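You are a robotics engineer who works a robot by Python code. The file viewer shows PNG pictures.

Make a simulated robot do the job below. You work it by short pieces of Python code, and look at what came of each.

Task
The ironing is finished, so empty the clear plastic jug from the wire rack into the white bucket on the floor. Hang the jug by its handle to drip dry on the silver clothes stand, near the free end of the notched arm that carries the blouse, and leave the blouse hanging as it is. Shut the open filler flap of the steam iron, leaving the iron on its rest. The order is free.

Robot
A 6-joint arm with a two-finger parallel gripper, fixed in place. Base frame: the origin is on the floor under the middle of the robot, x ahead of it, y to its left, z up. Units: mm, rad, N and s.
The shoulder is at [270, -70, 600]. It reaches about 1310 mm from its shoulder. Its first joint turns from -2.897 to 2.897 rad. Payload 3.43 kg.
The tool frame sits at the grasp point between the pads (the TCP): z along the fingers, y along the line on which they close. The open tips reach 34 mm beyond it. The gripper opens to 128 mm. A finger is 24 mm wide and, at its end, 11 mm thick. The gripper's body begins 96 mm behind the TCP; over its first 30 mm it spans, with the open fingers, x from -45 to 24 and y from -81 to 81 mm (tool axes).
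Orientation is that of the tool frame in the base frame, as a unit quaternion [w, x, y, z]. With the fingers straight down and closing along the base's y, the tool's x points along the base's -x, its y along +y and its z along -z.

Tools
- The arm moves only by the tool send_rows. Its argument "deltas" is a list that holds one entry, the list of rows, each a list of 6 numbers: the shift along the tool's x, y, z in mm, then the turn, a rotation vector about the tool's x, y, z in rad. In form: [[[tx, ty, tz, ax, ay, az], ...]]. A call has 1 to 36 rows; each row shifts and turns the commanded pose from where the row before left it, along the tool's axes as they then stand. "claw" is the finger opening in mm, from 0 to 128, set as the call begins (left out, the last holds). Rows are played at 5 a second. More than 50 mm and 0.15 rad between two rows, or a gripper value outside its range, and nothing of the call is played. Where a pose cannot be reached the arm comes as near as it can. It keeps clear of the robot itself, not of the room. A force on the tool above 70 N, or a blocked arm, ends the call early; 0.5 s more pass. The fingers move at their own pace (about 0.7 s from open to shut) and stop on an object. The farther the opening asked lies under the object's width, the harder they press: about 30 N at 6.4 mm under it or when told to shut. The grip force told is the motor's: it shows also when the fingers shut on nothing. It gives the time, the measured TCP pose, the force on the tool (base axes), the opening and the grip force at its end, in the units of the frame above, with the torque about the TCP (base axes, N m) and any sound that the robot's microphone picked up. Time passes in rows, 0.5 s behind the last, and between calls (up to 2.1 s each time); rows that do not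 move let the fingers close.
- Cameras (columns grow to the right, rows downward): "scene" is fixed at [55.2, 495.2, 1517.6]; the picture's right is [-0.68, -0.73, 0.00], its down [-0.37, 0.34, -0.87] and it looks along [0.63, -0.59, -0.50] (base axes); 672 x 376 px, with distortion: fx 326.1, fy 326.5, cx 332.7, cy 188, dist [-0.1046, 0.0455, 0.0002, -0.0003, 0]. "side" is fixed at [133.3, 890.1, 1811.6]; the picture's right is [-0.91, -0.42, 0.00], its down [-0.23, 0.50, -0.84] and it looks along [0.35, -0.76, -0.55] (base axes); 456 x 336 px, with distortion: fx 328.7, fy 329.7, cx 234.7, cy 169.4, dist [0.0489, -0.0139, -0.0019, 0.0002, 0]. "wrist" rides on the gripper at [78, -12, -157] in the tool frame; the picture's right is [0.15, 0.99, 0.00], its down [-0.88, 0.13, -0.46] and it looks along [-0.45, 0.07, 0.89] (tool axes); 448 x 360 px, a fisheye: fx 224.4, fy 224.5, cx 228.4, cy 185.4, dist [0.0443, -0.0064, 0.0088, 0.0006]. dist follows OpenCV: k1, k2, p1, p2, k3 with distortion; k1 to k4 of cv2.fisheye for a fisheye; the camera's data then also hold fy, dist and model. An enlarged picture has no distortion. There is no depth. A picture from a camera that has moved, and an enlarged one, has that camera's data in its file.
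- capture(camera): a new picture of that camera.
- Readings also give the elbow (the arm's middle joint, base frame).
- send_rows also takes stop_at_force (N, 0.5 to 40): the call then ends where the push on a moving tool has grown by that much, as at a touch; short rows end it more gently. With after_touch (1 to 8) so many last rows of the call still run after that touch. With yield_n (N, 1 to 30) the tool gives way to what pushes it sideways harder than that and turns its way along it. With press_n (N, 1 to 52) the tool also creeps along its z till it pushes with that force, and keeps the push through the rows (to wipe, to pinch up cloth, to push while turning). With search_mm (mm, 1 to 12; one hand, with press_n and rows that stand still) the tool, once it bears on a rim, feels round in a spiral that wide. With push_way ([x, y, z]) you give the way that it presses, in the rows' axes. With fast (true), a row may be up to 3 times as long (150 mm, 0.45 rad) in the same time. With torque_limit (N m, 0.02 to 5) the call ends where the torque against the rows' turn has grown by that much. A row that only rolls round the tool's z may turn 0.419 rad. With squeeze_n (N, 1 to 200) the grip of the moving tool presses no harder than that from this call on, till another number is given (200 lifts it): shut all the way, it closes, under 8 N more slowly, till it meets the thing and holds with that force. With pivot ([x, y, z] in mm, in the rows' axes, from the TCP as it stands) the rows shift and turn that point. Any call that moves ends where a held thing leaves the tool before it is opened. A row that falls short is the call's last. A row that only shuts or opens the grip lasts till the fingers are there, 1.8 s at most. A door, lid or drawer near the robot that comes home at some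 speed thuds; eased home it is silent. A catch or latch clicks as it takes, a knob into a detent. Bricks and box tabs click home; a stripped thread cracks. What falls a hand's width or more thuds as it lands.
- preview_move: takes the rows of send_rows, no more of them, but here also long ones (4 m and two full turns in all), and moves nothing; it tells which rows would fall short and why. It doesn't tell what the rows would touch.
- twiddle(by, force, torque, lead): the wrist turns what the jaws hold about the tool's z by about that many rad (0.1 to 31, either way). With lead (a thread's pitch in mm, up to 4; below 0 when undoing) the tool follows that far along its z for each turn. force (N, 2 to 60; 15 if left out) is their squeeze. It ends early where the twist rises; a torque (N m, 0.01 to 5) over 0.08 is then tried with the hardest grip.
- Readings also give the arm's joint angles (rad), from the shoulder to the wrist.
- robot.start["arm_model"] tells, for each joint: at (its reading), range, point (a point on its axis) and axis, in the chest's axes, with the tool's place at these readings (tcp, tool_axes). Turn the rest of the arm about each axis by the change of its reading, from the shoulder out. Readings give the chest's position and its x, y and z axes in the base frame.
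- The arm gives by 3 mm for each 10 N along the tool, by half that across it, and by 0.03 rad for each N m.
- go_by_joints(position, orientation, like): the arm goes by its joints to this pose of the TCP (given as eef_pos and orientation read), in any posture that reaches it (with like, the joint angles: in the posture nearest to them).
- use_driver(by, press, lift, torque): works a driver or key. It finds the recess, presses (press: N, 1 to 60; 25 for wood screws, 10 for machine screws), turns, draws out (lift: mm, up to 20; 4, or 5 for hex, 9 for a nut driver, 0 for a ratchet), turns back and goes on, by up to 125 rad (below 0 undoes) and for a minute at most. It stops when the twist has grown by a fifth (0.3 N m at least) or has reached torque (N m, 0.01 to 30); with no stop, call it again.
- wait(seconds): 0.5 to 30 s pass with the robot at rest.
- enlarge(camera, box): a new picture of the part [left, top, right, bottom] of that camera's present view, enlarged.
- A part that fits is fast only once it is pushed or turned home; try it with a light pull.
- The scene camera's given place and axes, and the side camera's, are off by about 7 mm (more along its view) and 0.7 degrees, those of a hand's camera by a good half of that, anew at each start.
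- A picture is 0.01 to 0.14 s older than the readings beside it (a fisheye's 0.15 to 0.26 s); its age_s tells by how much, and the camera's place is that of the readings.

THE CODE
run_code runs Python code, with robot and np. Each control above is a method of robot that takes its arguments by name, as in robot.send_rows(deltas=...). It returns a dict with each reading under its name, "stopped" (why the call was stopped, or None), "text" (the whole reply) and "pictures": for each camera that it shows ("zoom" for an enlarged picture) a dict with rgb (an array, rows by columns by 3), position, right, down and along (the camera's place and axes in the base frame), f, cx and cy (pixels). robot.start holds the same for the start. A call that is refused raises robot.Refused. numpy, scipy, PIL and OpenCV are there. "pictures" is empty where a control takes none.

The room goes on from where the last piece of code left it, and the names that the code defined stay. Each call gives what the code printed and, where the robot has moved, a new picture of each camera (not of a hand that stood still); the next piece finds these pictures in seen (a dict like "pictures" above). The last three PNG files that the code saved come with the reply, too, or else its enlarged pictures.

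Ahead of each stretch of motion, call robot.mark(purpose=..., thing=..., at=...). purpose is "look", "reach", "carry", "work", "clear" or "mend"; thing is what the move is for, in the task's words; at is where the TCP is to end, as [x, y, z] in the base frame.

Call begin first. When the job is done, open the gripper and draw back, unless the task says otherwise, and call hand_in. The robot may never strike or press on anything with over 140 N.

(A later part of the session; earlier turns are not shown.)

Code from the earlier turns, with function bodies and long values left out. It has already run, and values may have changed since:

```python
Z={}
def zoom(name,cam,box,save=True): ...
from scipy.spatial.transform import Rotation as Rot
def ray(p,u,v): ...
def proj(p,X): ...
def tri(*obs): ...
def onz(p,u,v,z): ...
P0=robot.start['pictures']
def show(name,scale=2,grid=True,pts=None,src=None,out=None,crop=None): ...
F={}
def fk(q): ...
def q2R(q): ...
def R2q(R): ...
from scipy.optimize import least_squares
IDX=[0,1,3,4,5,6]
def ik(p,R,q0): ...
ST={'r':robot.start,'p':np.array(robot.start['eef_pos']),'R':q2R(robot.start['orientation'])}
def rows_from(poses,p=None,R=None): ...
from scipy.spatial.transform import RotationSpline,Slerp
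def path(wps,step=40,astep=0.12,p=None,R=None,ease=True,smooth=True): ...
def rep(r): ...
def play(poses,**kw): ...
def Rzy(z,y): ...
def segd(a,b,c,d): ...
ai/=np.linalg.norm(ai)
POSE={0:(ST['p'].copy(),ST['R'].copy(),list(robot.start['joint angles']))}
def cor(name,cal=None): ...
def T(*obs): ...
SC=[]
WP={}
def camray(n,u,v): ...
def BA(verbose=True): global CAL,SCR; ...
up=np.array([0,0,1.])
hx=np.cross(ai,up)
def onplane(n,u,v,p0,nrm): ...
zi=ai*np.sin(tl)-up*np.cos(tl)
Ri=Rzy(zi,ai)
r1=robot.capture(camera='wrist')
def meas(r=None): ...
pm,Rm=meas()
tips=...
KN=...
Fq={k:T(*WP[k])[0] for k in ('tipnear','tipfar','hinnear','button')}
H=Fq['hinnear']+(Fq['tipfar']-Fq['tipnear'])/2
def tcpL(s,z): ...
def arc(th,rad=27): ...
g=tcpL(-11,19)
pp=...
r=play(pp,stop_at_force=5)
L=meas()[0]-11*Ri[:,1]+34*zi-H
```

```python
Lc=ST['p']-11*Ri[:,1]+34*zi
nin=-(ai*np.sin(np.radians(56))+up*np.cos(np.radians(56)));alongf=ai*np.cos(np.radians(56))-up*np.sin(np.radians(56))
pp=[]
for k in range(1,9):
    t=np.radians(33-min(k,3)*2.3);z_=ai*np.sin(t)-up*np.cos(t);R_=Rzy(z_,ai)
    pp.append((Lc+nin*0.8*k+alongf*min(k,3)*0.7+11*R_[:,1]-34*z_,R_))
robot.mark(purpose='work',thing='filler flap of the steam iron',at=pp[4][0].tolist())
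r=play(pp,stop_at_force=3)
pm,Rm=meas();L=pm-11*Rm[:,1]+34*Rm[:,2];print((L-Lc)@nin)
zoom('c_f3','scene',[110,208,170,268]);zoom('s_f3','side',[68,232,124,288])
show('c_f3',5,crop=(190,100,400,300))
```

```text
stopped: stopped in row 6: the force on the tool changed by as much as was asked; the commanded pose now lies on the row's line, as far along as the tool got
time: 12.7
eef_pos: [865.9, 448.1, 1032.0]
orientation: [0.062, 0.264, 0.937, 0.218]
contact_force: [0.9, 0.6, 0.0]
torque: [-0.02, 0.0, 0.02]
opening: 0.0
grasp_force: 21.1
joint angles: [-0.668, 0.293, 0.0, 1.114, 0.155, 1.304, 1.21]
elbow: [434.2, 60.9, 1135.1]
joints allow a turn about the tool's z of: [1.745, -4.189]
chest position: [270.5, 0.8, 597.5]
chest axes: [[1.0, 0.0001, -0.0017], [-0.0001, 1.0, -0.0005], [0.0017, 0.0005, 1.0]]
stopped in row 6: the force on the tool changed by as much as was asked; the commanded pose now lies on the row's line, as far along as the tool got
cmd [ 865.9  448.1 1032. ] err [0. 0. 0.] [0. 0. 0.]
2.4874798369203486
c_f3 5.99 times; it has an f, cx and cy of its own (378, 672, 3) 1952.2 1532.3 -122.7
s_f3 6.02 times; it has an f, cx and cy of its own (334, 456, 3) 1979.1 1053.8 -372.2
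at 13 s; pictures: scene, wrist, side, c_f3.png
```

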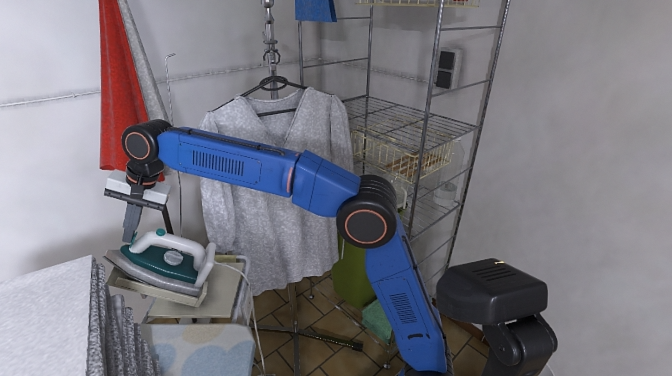

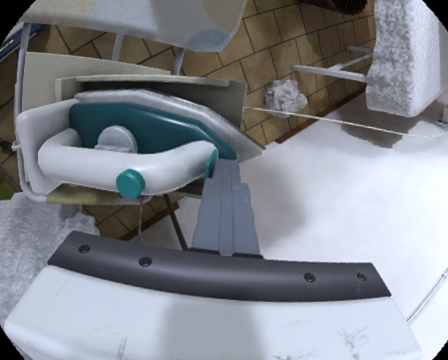

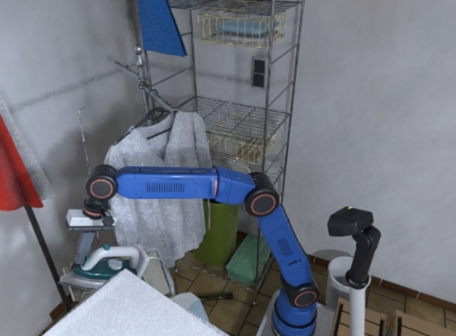

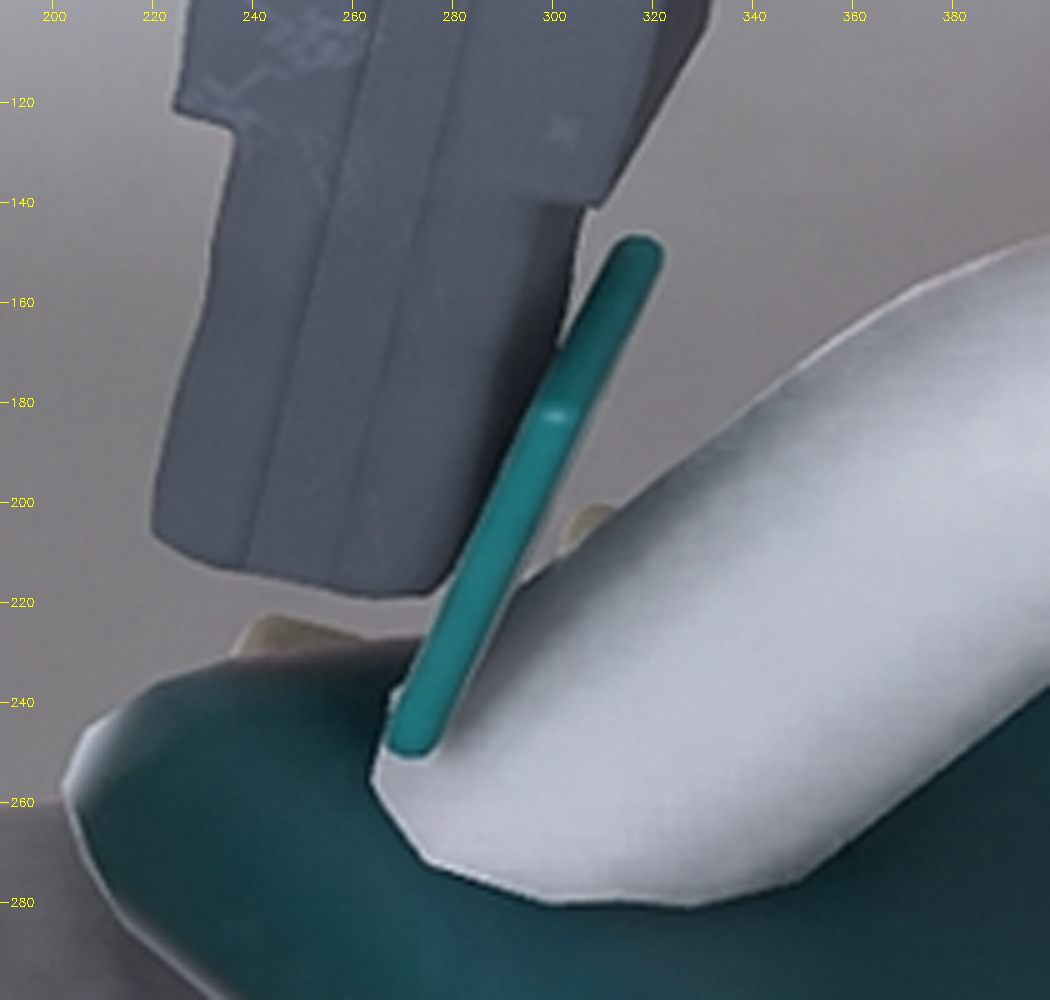

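```python
zoom('c_j3','scene',[360,150,440,215]);zoom('c_r3','scene',[330,90,490,260]);zoom('s_b3','side',[315,242,385,312])
show('c_j3');show('c_r3');show('s_b3',3)
```

```text
c_j3 5.75 times; it has an f, cx and cy of its own (378, 672, 3) 1874.8 -54.9 220.9
c_r3 2.16 times; it has an f, cx and cy of its own (378, 672, 3) 704.0 163.6 217.9
s_b3 4.83 times; it has an f, cx and cy of its own (334, 456, 3) 1586.5 -322.8 -346.6
at 13 s; pictures: c_j3.png, c_r3.png, s_b3.png
```

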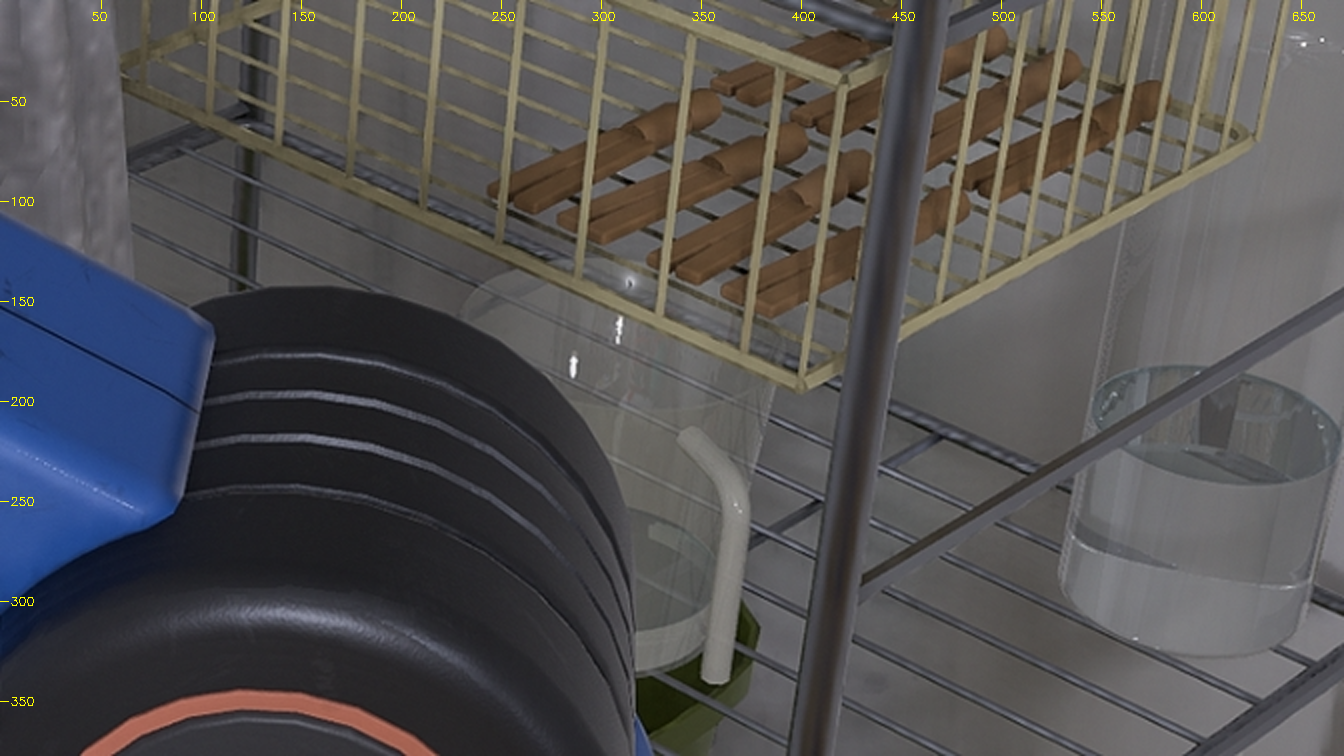

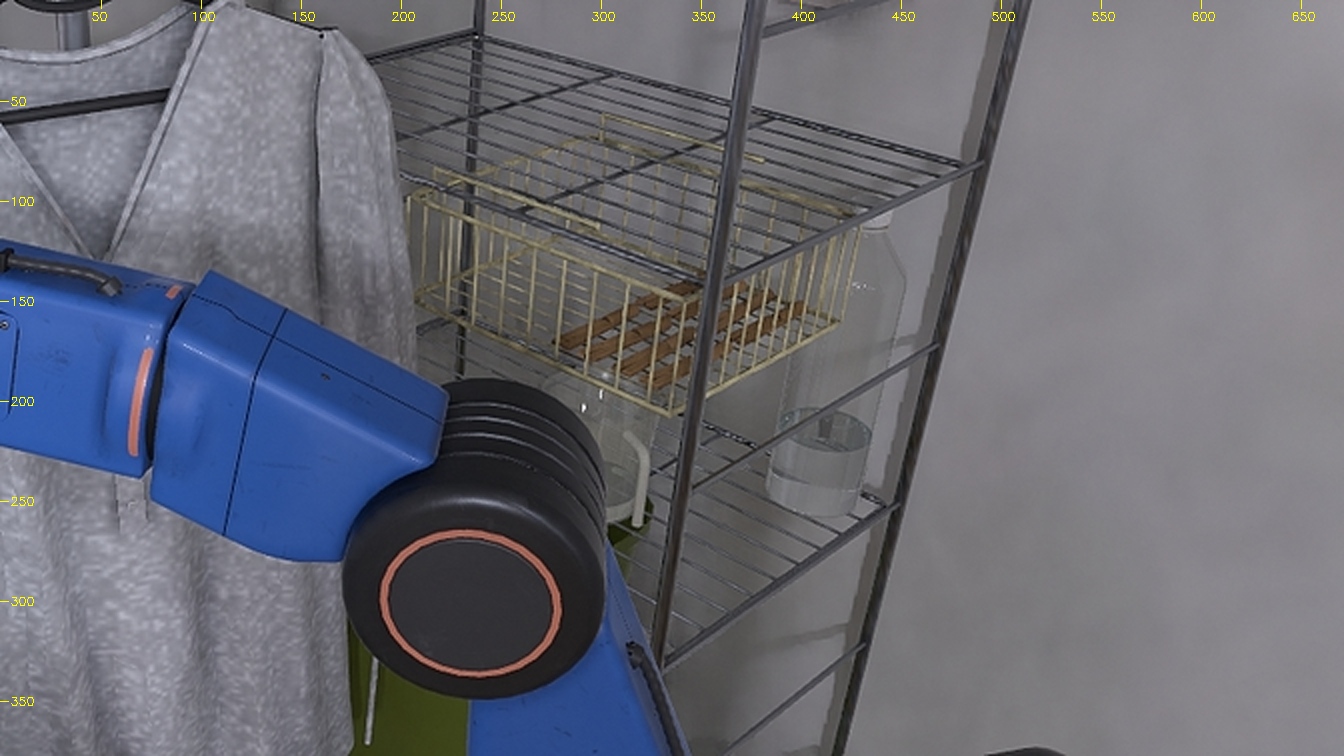

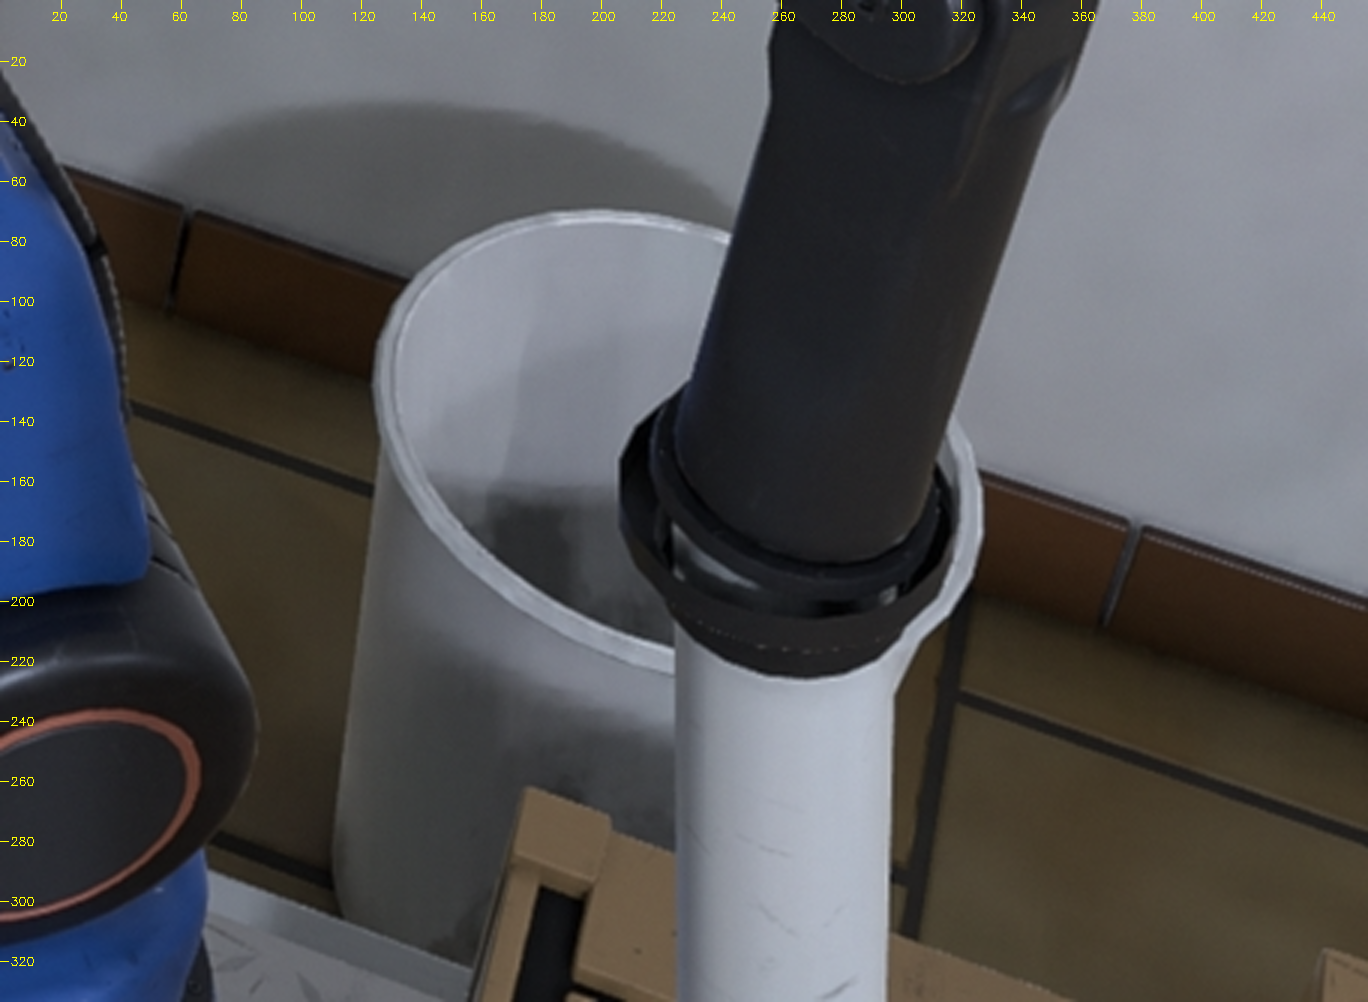

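```python
zoom('c_a3','scene',[245,28,305,90]);zoom('s_a3','side',[130,72,186,128]);zoom('s_r3','side',[175,85,305,205])
show('c_a3',3,crop=(180,0,500,378));show('s_a3',3);show('s_r3',3)
```

```text
c_a3 5.73 times; it has an f, cx and cy of its own (378, 672, 3) 1869.8 674.9 944.1
s_a3 6.02 times; it has an f, cx and cy of its own (334, 456, 3) 1979.1 687.0 580.3
s_r3 2.80 times; it has an f, cx and cy of its own (334, 456, 3) 920.8 213.2 234.5
at 13 s; pictures: c_a3.png, s_a3.png, s_r3.png
```

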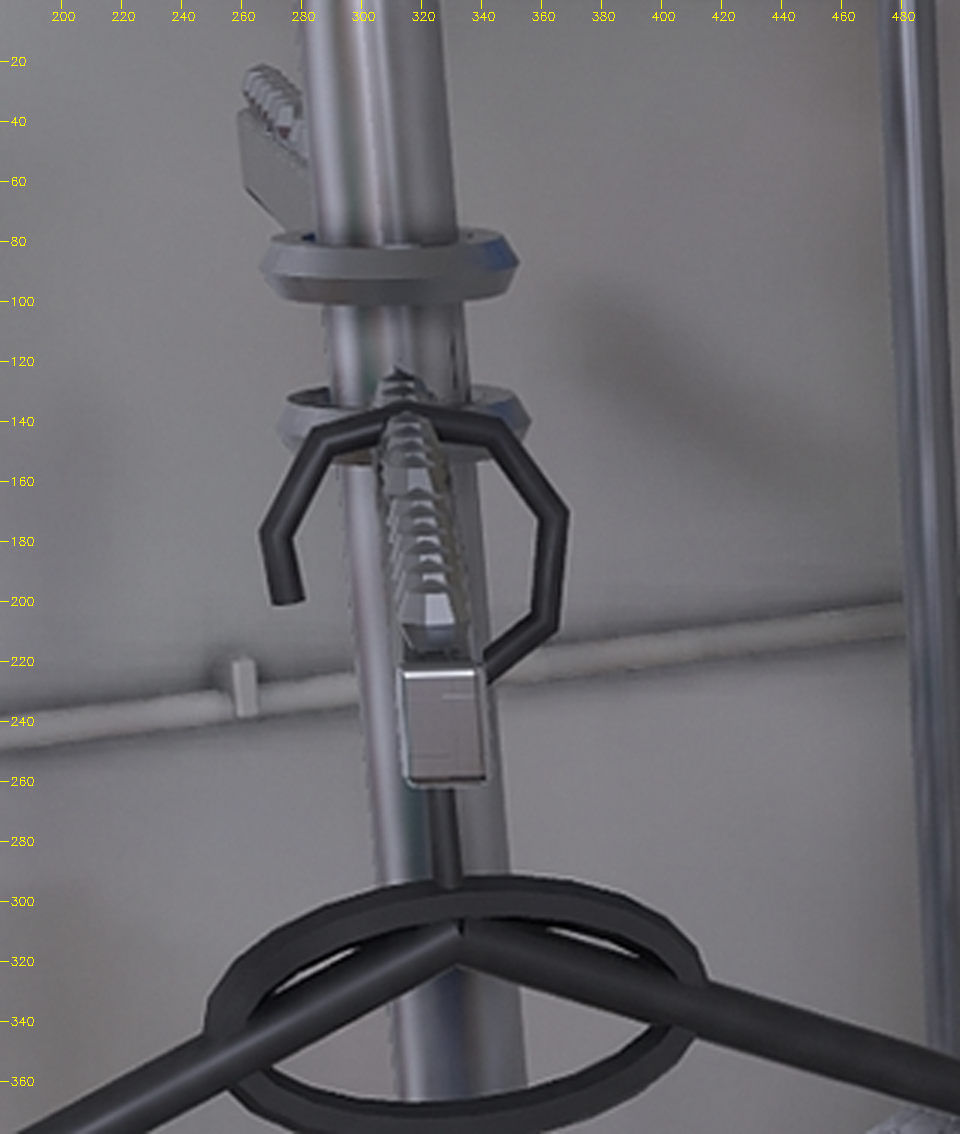

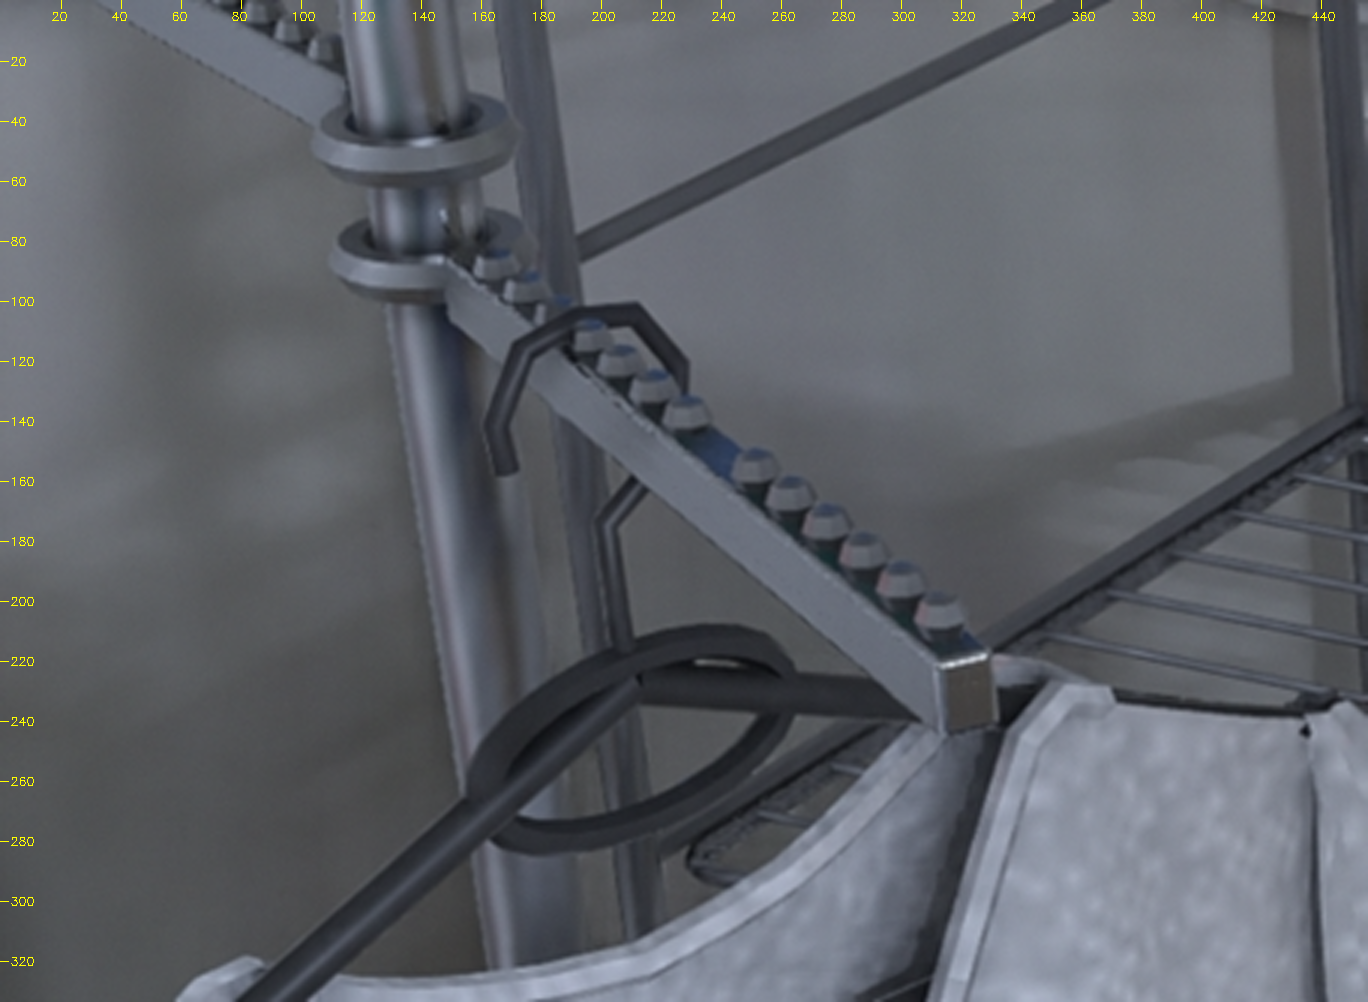

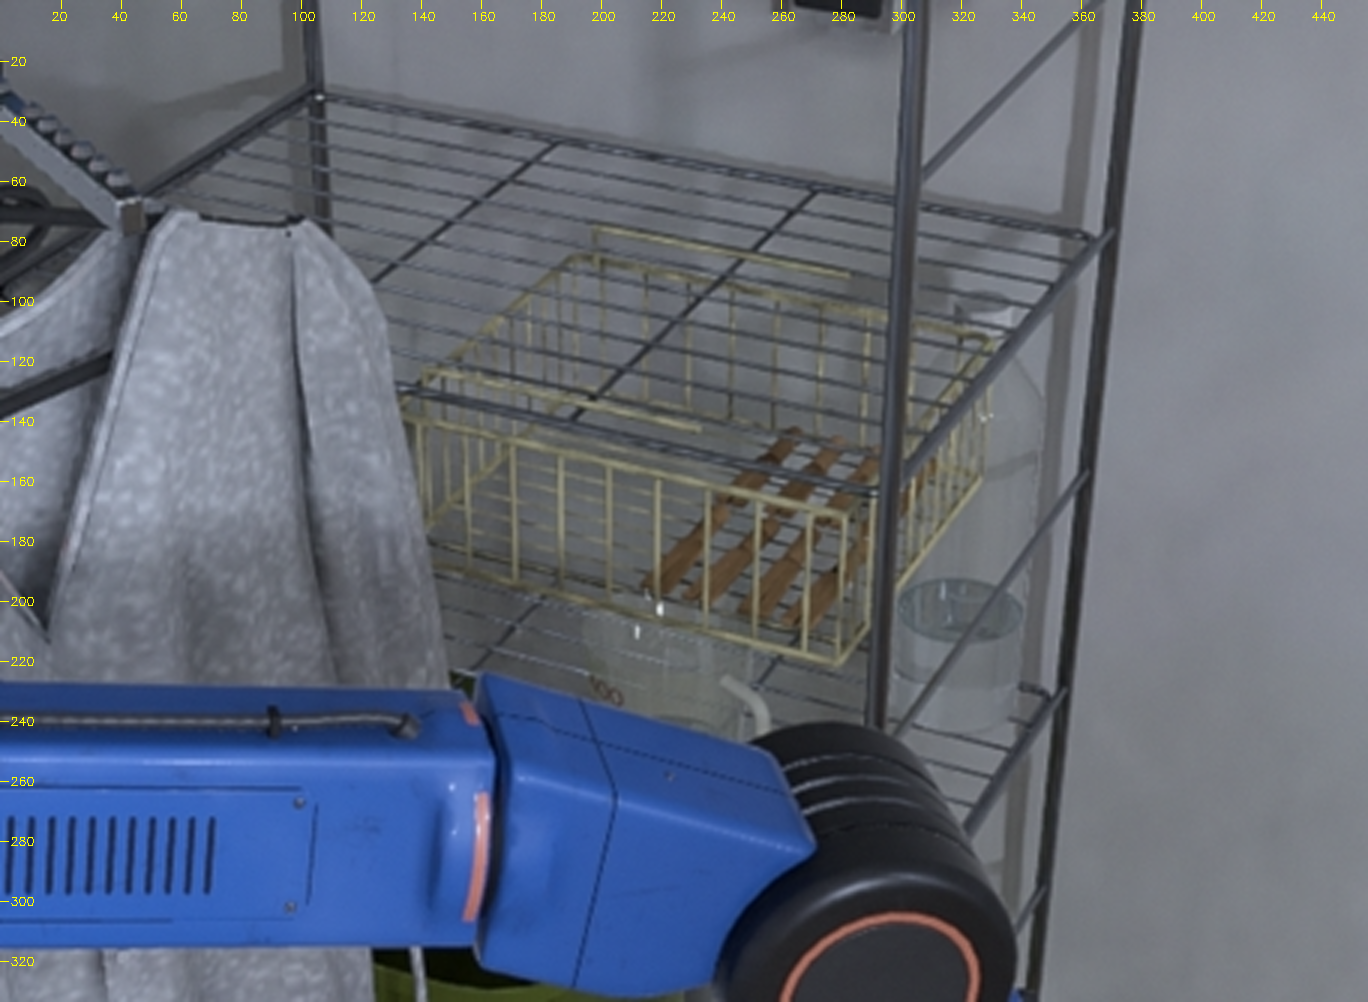

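```python
zoom('s_j3','side',[212,143,268,199])
WP['bask']=[('c_j3',400,193),('s_r3',278.5,220)]
WP['bask2']=[('c_j3',628,68),('s_r3',326,159)]
WP['baskt']=[('c_j3',421,40),('s_r3',282,171.5)]
WP['shb']=[('c_r3',238,17),('s_r3',106,32)]
WP['armend']=[('c_a3',327,242),('s_a3',322.5,231)]
WP['hangdot']=[('c_r3',160.5,17.5),('s_r3',96,77.5)]
BA()
print('top shelf post',T(('c_r3',356,139),('s_r3',297,162)))
print('shelf post',T(('c_jug',391,348),('s_jug',297,265)))
print('shelf back post',T(('c_r3',446,252),('s_r3',352,232)))
print('bask front left',T(('c_j3',62,43),('s_r3',137,184)))
print('collar',T(('c_a3',314,140),('s_a3',143,83)))
print('bead1',T(('c_a3',322,196),('s_a3',312,199)))
print('bead gap',T(('c_a3',317,153),('s_a3',228,133)))
print('hook',T(('c_a3',315,137),('s_a3',194,105)))
print('sleeve tie',T(('c_r3',183,371),('s_g0',173,327)))
show('s_j3',3)
im=Z['c_j3']['rgb'][100:370,200:430].astype(float);im=np.clip((im-50)*3,0,255).astype(np.uint8)
Z['tmp']=dict(Z['c_j3']);Z['tmp']['rgb']=np.clip((Z['c_j3']['rgb'].astype(float)-50)*3,0,255).astype(np.uint8)
show('tmp',4,crop=(200,100,430,370))
```

```text
s_j3 5.99 times; it has an f, cx and cy of its own (334, 456, 3) 1967.6 196.0 157.4
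[[-0.322 -4.9   15.894 -0.218 -0.999 -0.651]
 [-3.328  2.417 -6.634 -0.138 -0.296 -0.558]
 [ 2.74  -1.956  0.202  0.347 -0.209  0.197]] [  53.264   29.242 -104.306   23.349]
Kc_g0 [0.4 0.6 1.1 0.8 0.5 0.9]
Ks_g0 [0.6 0.4 0.3 0.5 1.1]
Kw_g0 [0.2 1.  0.7 0.7]
Kc_g1 [1.5]
Ks_g1 [1.1]
Kw_g1 [1.7]
Sc_g0 [0.4 0.2 0.2 0.2]
Ss_g0 [0.3 0.3 0.9 0.2]
Sw0 [0.1 0.2 0.1 0.2]
Sc_g1 [0.8 1.  1. ]
Ss_g1 [0.1 0.1 0.1 0.2]
ball [ 972.   -70.8 1518.1    0.8    0.8]
button [ 829.2  387.7 1019.     1.     0.6    1.5]
tipnear [ 857.   458.6 1051.6    0.7    0.3    0.4]
hend [ 669.7 -425.3  804.4    0.5    0.6    0.7]
tee [ 746.3 -315.   768.6    1.3    0.2    1.1]
armend [ 742.9   68.9 1379.5    0.2    0.2]
tipfar [ 874.9  447.5 1052.     0.7    0.3    0.4]
hinnear [ 848.9  444.  1019.8    0.8    0.4    0.8]
bask [ 583.7 -318.2  995.8    1.     1. ]
bask2 [ 582.6 -552.3  998.     0.6    0.6]
baskt [ 578.8 -309.7 1094.     0.5    0.5]
shb [1109.8 -658.  1119.1    0.2    0.2]
hangdot [ 846.3 -201.9 1246.6    0.1    0.1]
top shelf post (array([ 549.04 , -293.17 , 1126.014]), array([0.88, 0.88]))
shelf post (array([ 553.155, -302.63 ,  780.297]), array([0.102, 0.102]))
shelf back post (array([ 547.015, -656.829,  785.907]), array([0.8, 0.8]))
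bask front left (array([ 851.677, -316.791,  996.738]), array([2.017, 2.017]))
collar (array([ 973.47 ,  -70.582, 1384.048]), array([0.327, 0.327]))
bead1 (array([ 750.729,   64.54 , 1395.202]), array([0.358, 0.358]))
bead gap (array([ 850.941,    3.665, 1395.937]), array([0.511, 0.511]))
hook (array([ 896.537,  -24.234, 1396.418]), array([0.185, 0.185]))
sleeve tie (array([ 814.896, -231.75 ,  562.85 ]), array([0.075, 0.075]))
at 13 s; pictures: s_j3.png, tmp.png
```

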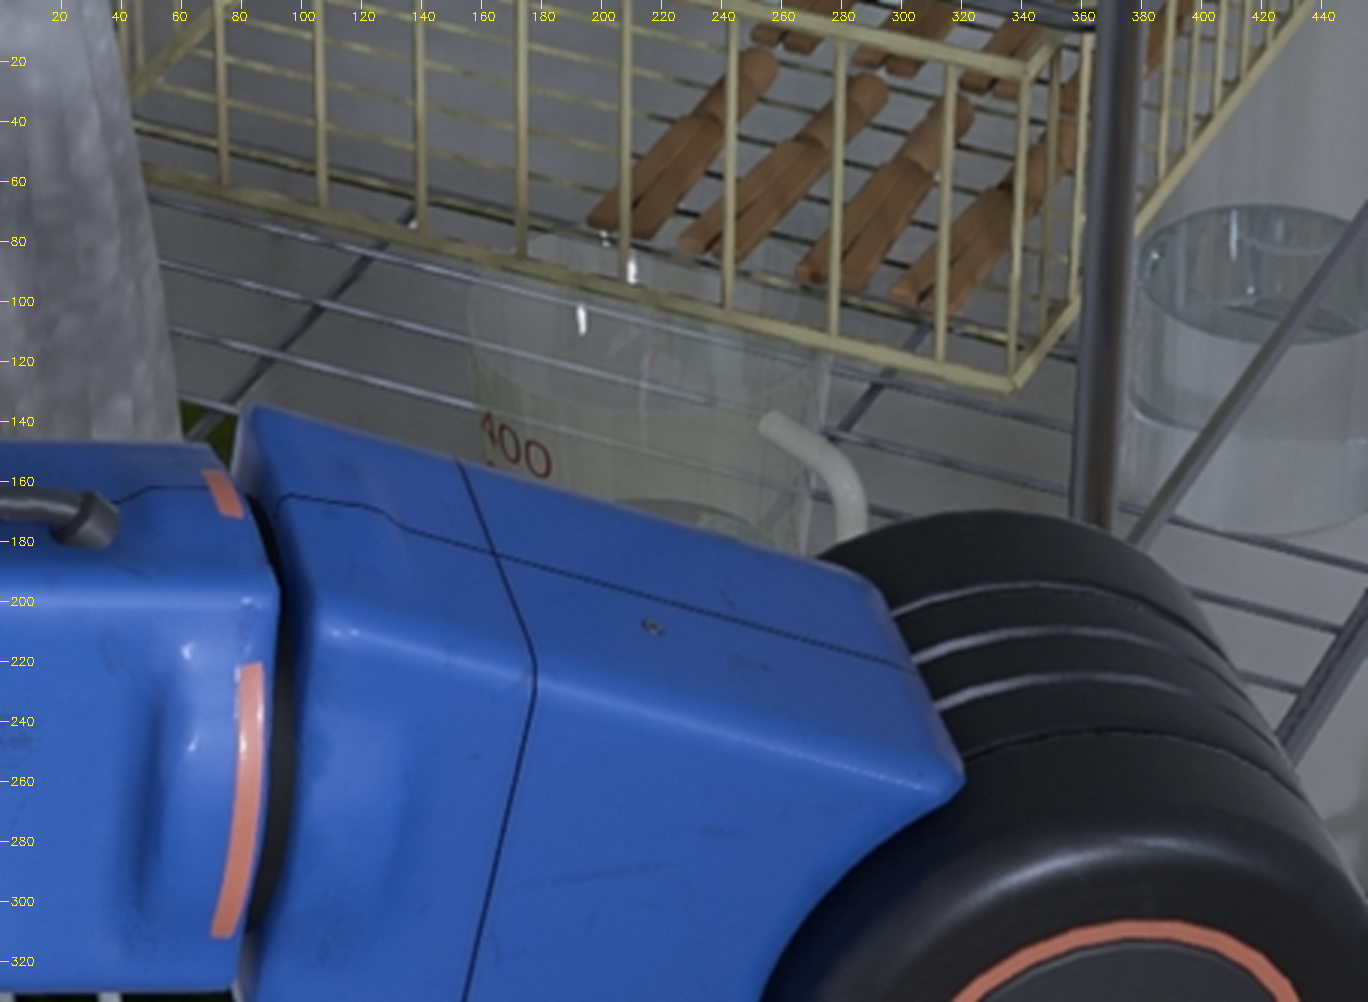

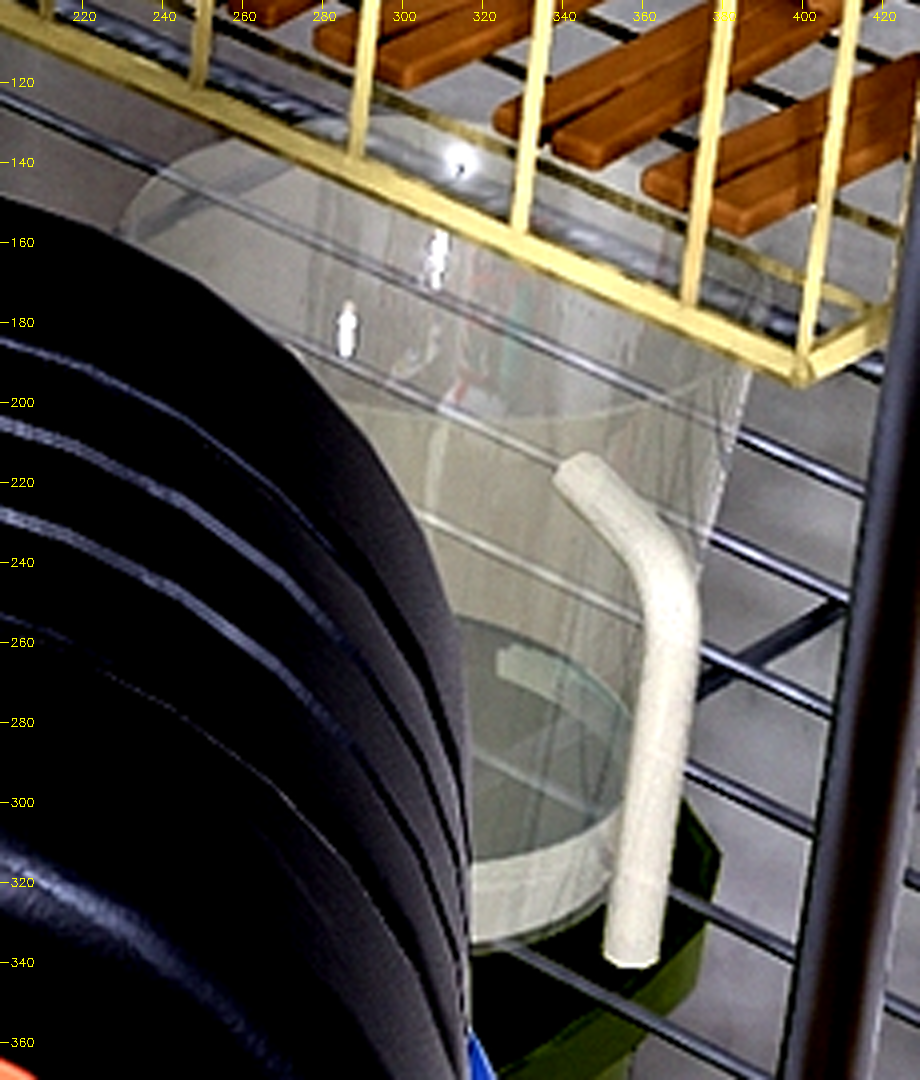

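```python
def fitcirc(obs,x0,z=None):
    rs=[ray(cor(n),u,v) for n,l in obs.items() for u,v in l]
    def f(x):
        zz=x[3] if z is None else z
        return [np.linalg.norm((o+d*(zz-o[2])/d[2])[:2]-x[:2])-x[2] for o,d in rs]
    s=least_squares(f,x0);return s.x,np.round(s.fun,1)
bot={'c_jug':[(311,222),(330,240),(350,245.5),(370,242)],'c_j3':[(322,336),(340,331),(352,323)],'s_g0':[(321,40),(345,47),(370,44),(390,33),(396,22)],'w_jug':[(147,232),(130,198),(100,173),(60,152),(138,258)]}
rim={'c_j3':[(230,158),(238,144),(258,134),(300,128),(388,172),(380,191),(350,203),(330,204),(290,201)],'s_j3':[(155,103),(165,122),(190,135),(220,140),(260,133),(276,115),(200,76)]}
print(fitcirc(bot,[740,-440,45,780]));print(fitcirc(rim,[740,-440,55,920]))
print('handle root',T(('c_j3',343,216),('s_j3',256,140)),'bend',T(('c_j3',367,252),('s_j3',283,168)),'end',T(('c_j3',357.5,339),('s_g0',413,38),('w_jug',22,104)))
bk={'s_b3':[(124,125),(135,95),(165,75),(200,69.5),(240,76),(320,143),(328,170),(321,197),(220,223),(180,209),(145,180),(128,150)]}
for z in (250,280,300,330,360): print(z,fitcirc(bk,[70,-520,130,z],z))
print('wall foot',onz(cor('s_b3'),56,104,0),onz(cor('s_b3'),368,208,0),'bucket foot left',onz(cor('s_b3'),111,290,0))
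print('head',T(('c1',500,262),('s1',351,209)))
for uv in [(175,262),(203,272),(441,316)]:
    print([onz(cor('s_b3'),*uv,z) for z in (300,400,500)])
zoom('s_base','side',[250,190,456,336]);show('s_base',3)
zoom('c_base','scene',[380,220,620,376]);show('c_base',2)
```

```text
(array([ 746.43 , -457.127,   44.09 ,  782.821]), array([ 0.3, -4.5,  0.4,  1.6, -0.5, -0.4, -0.3, -1.2,  1.5,  0.7, -0.1, -0.3,  1.9,  2.1, -0.3, -0.8, -0.1]))
(array([ 742.08 , -447.515,   54.2  ,  900.962]), array([-1.1, -0.5, -0.4,  1.2, -0.9,  0.6,  0.7, -1. , -1.2,  1.8, -0.4, -0.5,  1.3,  2.4, -1.7, -0.3]))
handle root (array([ 698.894, -432.858,  885.687]), array([0.174, 0.174])) bend (array([ 664.383, -413.588,  879.514]), array([1.304, 1.304])) end (array([ 669.714, -425.282,  804.345]), array([0.449, 0.574, 0.651]))
250 (array([  74.091, -562.336,  120.134,  250.   ]), array([-0.9, -0.9, -0.7,  0.5,  1.6, -1.2,  0.4, -0.1, -1.6,  1.9,  1.3, -0.4]))
280 (array([  75.23 , -534.315,  117.829,  280.   ]), array([-0.9, -0.8, -0.7,  0.5,  1.6, -1.2,  0.4, -0.1, -1.6,  1.9,  1.3, -0.4]))
300 (array([  75.989, -515.635,  116.292,  300.   ]), array([-0.9, -0.8, -0.7,  0.5,  1.6, -1.2,  0.4, -0.1, -1.6,  1.9,  1.3, -0.4]))
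330 (array([  77.128, -487.614,  113.986,  330.   ]), array([-0.8, -0.8, -0.7,  0.5,  1.5, -1.2,  0.4, -0.1, -1.5,  1.8,  1.2, -0.4]))
360 (array([  78.268, -459.593,  111.68 ,  360.   ]), array([-0.8, -0.8, -0.6,  0.5,  1.5, -1.1,  0.4, -0.1, -1.5,  1.8,  1.2, -0.4]))
wall foot [ 298.41 -766.36    0.  ] [-130.715 -771.359    0.   ] bucket foot left [ 158.282 -493.192    0.   ]
head (array([ 140.949,  164.873, 1258.119]), array([2.055, 2.055]))
[array([  98.21, -328.39,  300.  ]), array([ 100.539, -247.361,  400.   ]), array([ 102.867, -166.331,  500.   ])]
[array([  68.133, -328.796,  300.   ]), array([  72.449, -247.74 ,  400.   ]), array([  76.765, -166.684,  500.   ])]
[array([-170.815, -383.35 ,  300.   ]), array([-150.708, -298.689,  400.   ]), array([-130.601, -214.027,  500.   ])]
s_base 2.26 times; it has an f, cx and cy of its own (334, 456, 3) 741.8 -34.2 -41.9
c_base 2.25 times; it has an f, cx and cy of its own (378, 672, 3) 734.6 -61.9 -72.2
at 13 s; pictures: s_base.png, c_base.png
```

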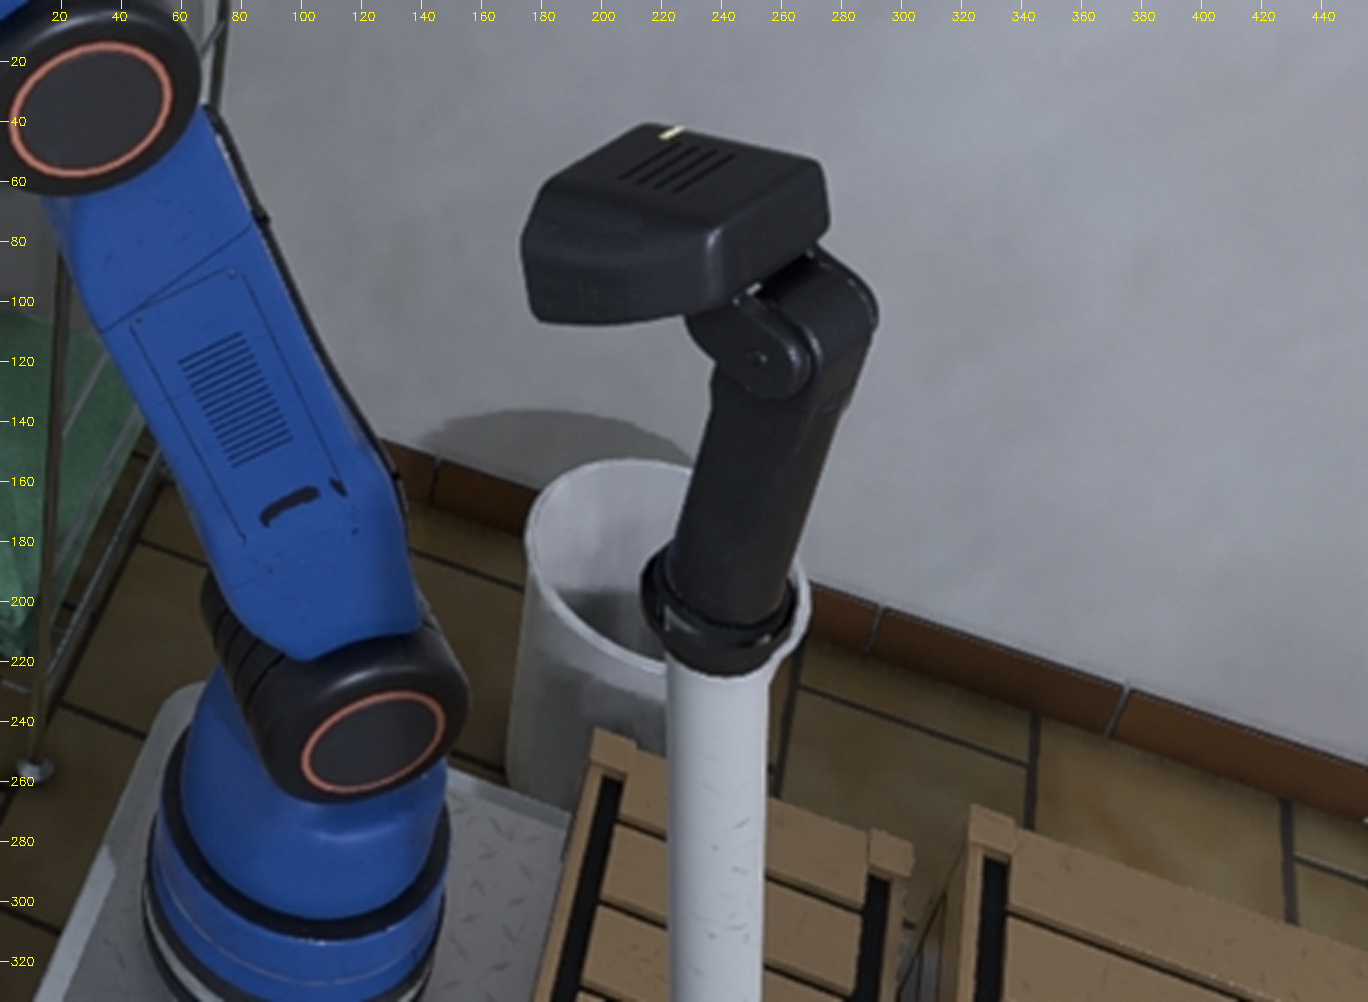

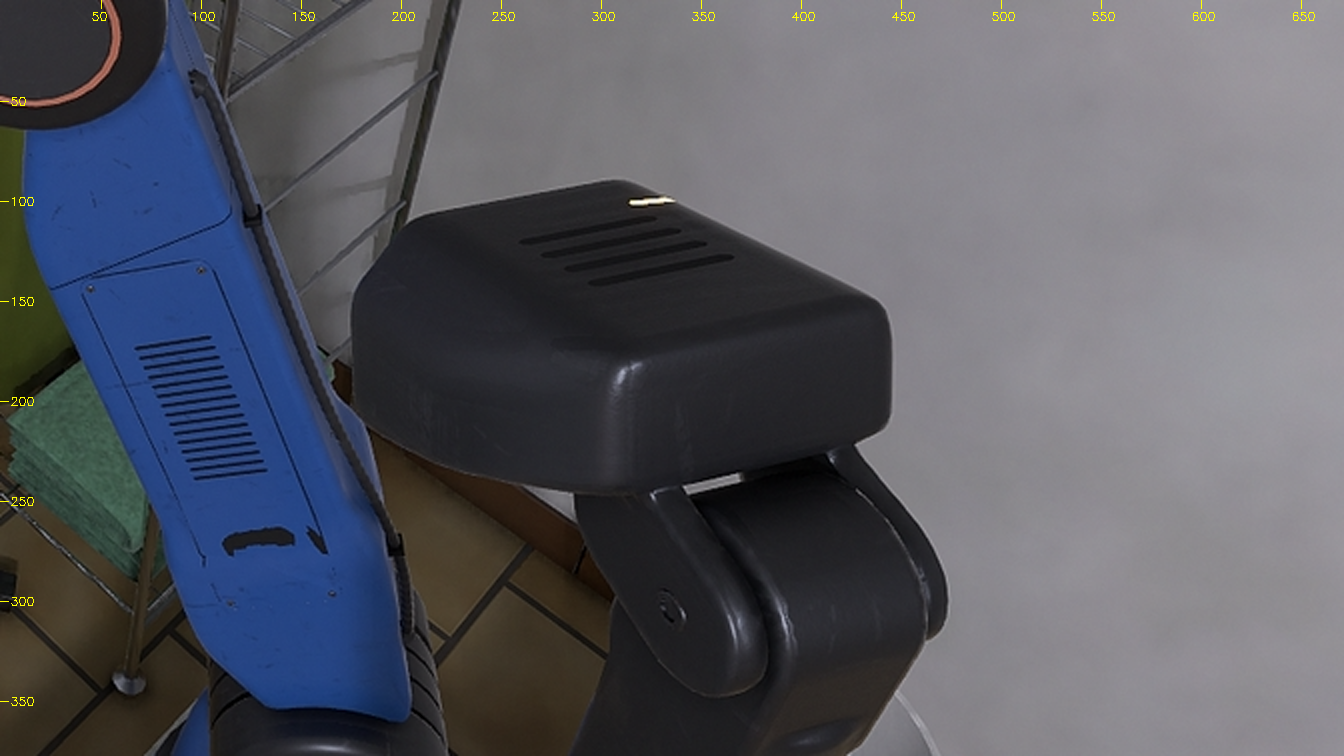

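```python
def az(a): a=np.radians(a);return np.array([np.cos(a),np.sin(a),0.])
def Rhead(head,pitch):
    h=az(head);t=np.radians(pitch);z=h*np.cos(t)-up*np.sin(t);return Rzy(z,np.cross(h,up))
def dseg(P,a,b):
    a=np.array(a,float);b=np.array(b,float);t=np.clip((P-a)@(b-a)/((b-a)@(b-a)),0,1);return np.linalg.norm(P-a-t[:,None]*(b-a),axis=1)
def dbox(P,lo,hi):
    d=np.maximum(np.array(lo)-P,P-np.array(hi));return np.linalg.norm(np.maximum(d,0),axis=1)+np.minimum(d.max(1),0)
BE=np.array([743,69,1379.5]);bd=np.array([973.5-743,-70.6-69,0]);bd/=np.linalg.norm(bd);bl=np.cross(up,bd)
def loc(P,o,a): return np.stack([(P-o)@a,(P-o)@np.cross(up,a),P[:,2]],1)
OB={'post':lambda P:dseg(P,(552,-300,0),(550,-296,1900))-9,
 'shelf':lambda P:dbox(P,(548,-660,765),(1110,-298,782)),
 'basket':lambda P:dbox(P,(578,-555,993),(856,-310,1130)),
 'shelf2':lambda P:dbox(P,(548,-660,1115),(1110,-292,1130)),
 'rackside':lambda P:dbox(P,(543,-660,0),(556,-300,1900)),
 'blouse':lambda P:dbox(loc(P,np.array([896,-24,0]),bd),(-35,-265,560),(35,265,1290))-20,
 'bar':lambda P:dseg(P,BE+[0,0,4],BE+bd*270+[0,0,4])-14,
 'stack':lambda P:dbox(P,(250,500,800),(620,900,1190)),
 'iron':lambda P:dseg(P,(770,295,930),(850,425,985))-45,
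 'board':lambda P:dbox(P,(330,170,800),(900,700,880)),
 'head':lambda P:dbox(P,(70,155,1000),(235,290,1265)),
 'base':lambda P:dbox(P,(-400,-260,0),(420,260,420)),
 'wall':lambda P:P[:,1]+770}
def grid(xs,ys,zs): return np.array([[x,y,z] for x in xs for y in ys for z in zs],float)
TB=np.vstack([grid([-24,24],np.linspace(-68,68,9),[-96,-118,-140]),grid([-45],[-30,0,30],[-96,-120,-160])])
TF=grid([-12,12],[-22,22],[34,0,-30,-60,-90])
def body(q,p,R,jug=None):
    _,_,J=fk(q);t=np.linspace(0,1,10)[:,None]
    parts={'upper':(J[1]+(J[3]-J[1])*t[3:],70),'fore':(np.vstack([J[3]+(J[4]-J[3])*t,J[4]+(J[5]-J[4])*t]),56),'wrist':(J[5][None],66),
     'neck':(p+grid([0],[0],np.linspace(-220,-150,5))@R.T,38),'body':(p+TB@R.T,0),'fing':(p+TF@R.T,0),'cam':((p+R@np.array([82,-12,-168]))[None],26)}
    if jug is not None: parts['jug']=(p+jug@R.T,0)
    return parts
def check(pp,q=None,jug=None,skip=(),every=1):
    q=ST['r']['joint angles'] if q is None else q
    for i,(a,b) in enumerate(pp):
        q0=np.array(q);q,e=ik(a,b,q);B=body(q,a,b,jug)
        ds=sorted((min((float(f(P).min()-rad),k) for k,(P,rad) in B.items()),o) for o,f in OB.items() if o not in skip)
        if i%every==0 or i==len(pp)-1: print(i,np.round(a),np.round(q[IDX],2),'dq%.2f'%np.abs(q-q0).max(),'e%.1f'%e,' '.join(f'{o}/{k}:{d:.0f}' for (d,k),o in ds[:3]))
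    return q
HR=np.array([669.5,-424.5,823.])
Rg=Rhead(-84,15)
Gp=HR-18*Rg[:,2]
pre=Gp-85*Rg[:,2]
p1=ST['p']-nin*10-ST['R'][:,2]*62+up*10;R1=ST['R']
Rh=Slerp([0,1],Rot.from_matrix([R1,Rg]))
q0=np.array(ST['r']['joint angles']);qg,e=ik(pre,Rg,[0.2,0,0,2.3,-1.6,1.3,0]);print(qg,e)
for t in np.linspace(0,1,9):
    a,b,_=fk(q0+(qg-q0)*t);print(t,a,b[:,2],b[:,0],Rh(t).as_matrix()[:,2])
print(onz(cor('c0'),250,326,850),onz(cor('c0'),140,324,850),onz(cor('c0'),248,257,850))
print(T(('c_board',510,266),('s_board',362,246)),T(('c_board',508,130),('s_board',295,160)))
```

```text
[ 0.037 -0.169  0.     2.384 -1.441  1.303 -0.963] 2.691848181934856e-13
0.0 [ 863.298  445.775 1033.249] [ 0.234  0.374 -0.897] [-0.852  0.524 -0.004] [ 0.232  0.376 -0.897]
0.125 [895.888 326.938 983.978] [ 0.294  0.141 -0.945] [-0.904  0.363 -0.227] [ 0.016  0.256 -0.967]
0.25 [906.3   204.181 944.083] [ 0.311 -0.098 -0.945] [-0.939  0.121 -0.321] [-0.166  0.077 -0.983]
0.375 [896.131  84.01  913.654] [ 0.292 -0.326 -0.899] [-0.955 -0.143 -0.258] [-0.294 -0.142 -0.945]
0.5 [868.327 -27.952 891.849] [ 0.249 -0.527 -0.813] [-0.93  -0.365 -0.048] [-0.354 -0.375 -0.857]
0.625 [ 826.692 -127.301  877.005] [ 0.195 -0.694 -0.693] [-0.831 -0.493  0.259] [-0.338 -0.596 -0.729]
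0.75 [ 775.37  -210.992  866.829] [ 0.146 -0.82  -0.553] [-0.634 -0.507  0.585] [-0.249 -0.78  -0.574]
0.875 [ 718.353 -277.287  858.642] [ 0.112 -0.908 -0.404] [-0.338 -0.417  0.844] [-0.097 -0.906 -0.411]
1.0 [ 659.1   -325.555  849.658] [ 0.101 -0.961 -0.259] [ 0.027 -0.257  0.966] [ 0.101 -0.961 -0.259]
[561.307 306.96  850.   ] [738.115 510.214 850.   ] [778.405 189.933 850.   ]
(array([571.479, 310.334, 837.8  ]), array([4.444, 4.444])) (array([809.972, 185.891, 823.746]), array([2.596, 2.596]))
at 13 s; pictures: none, as the robot has not moved
```

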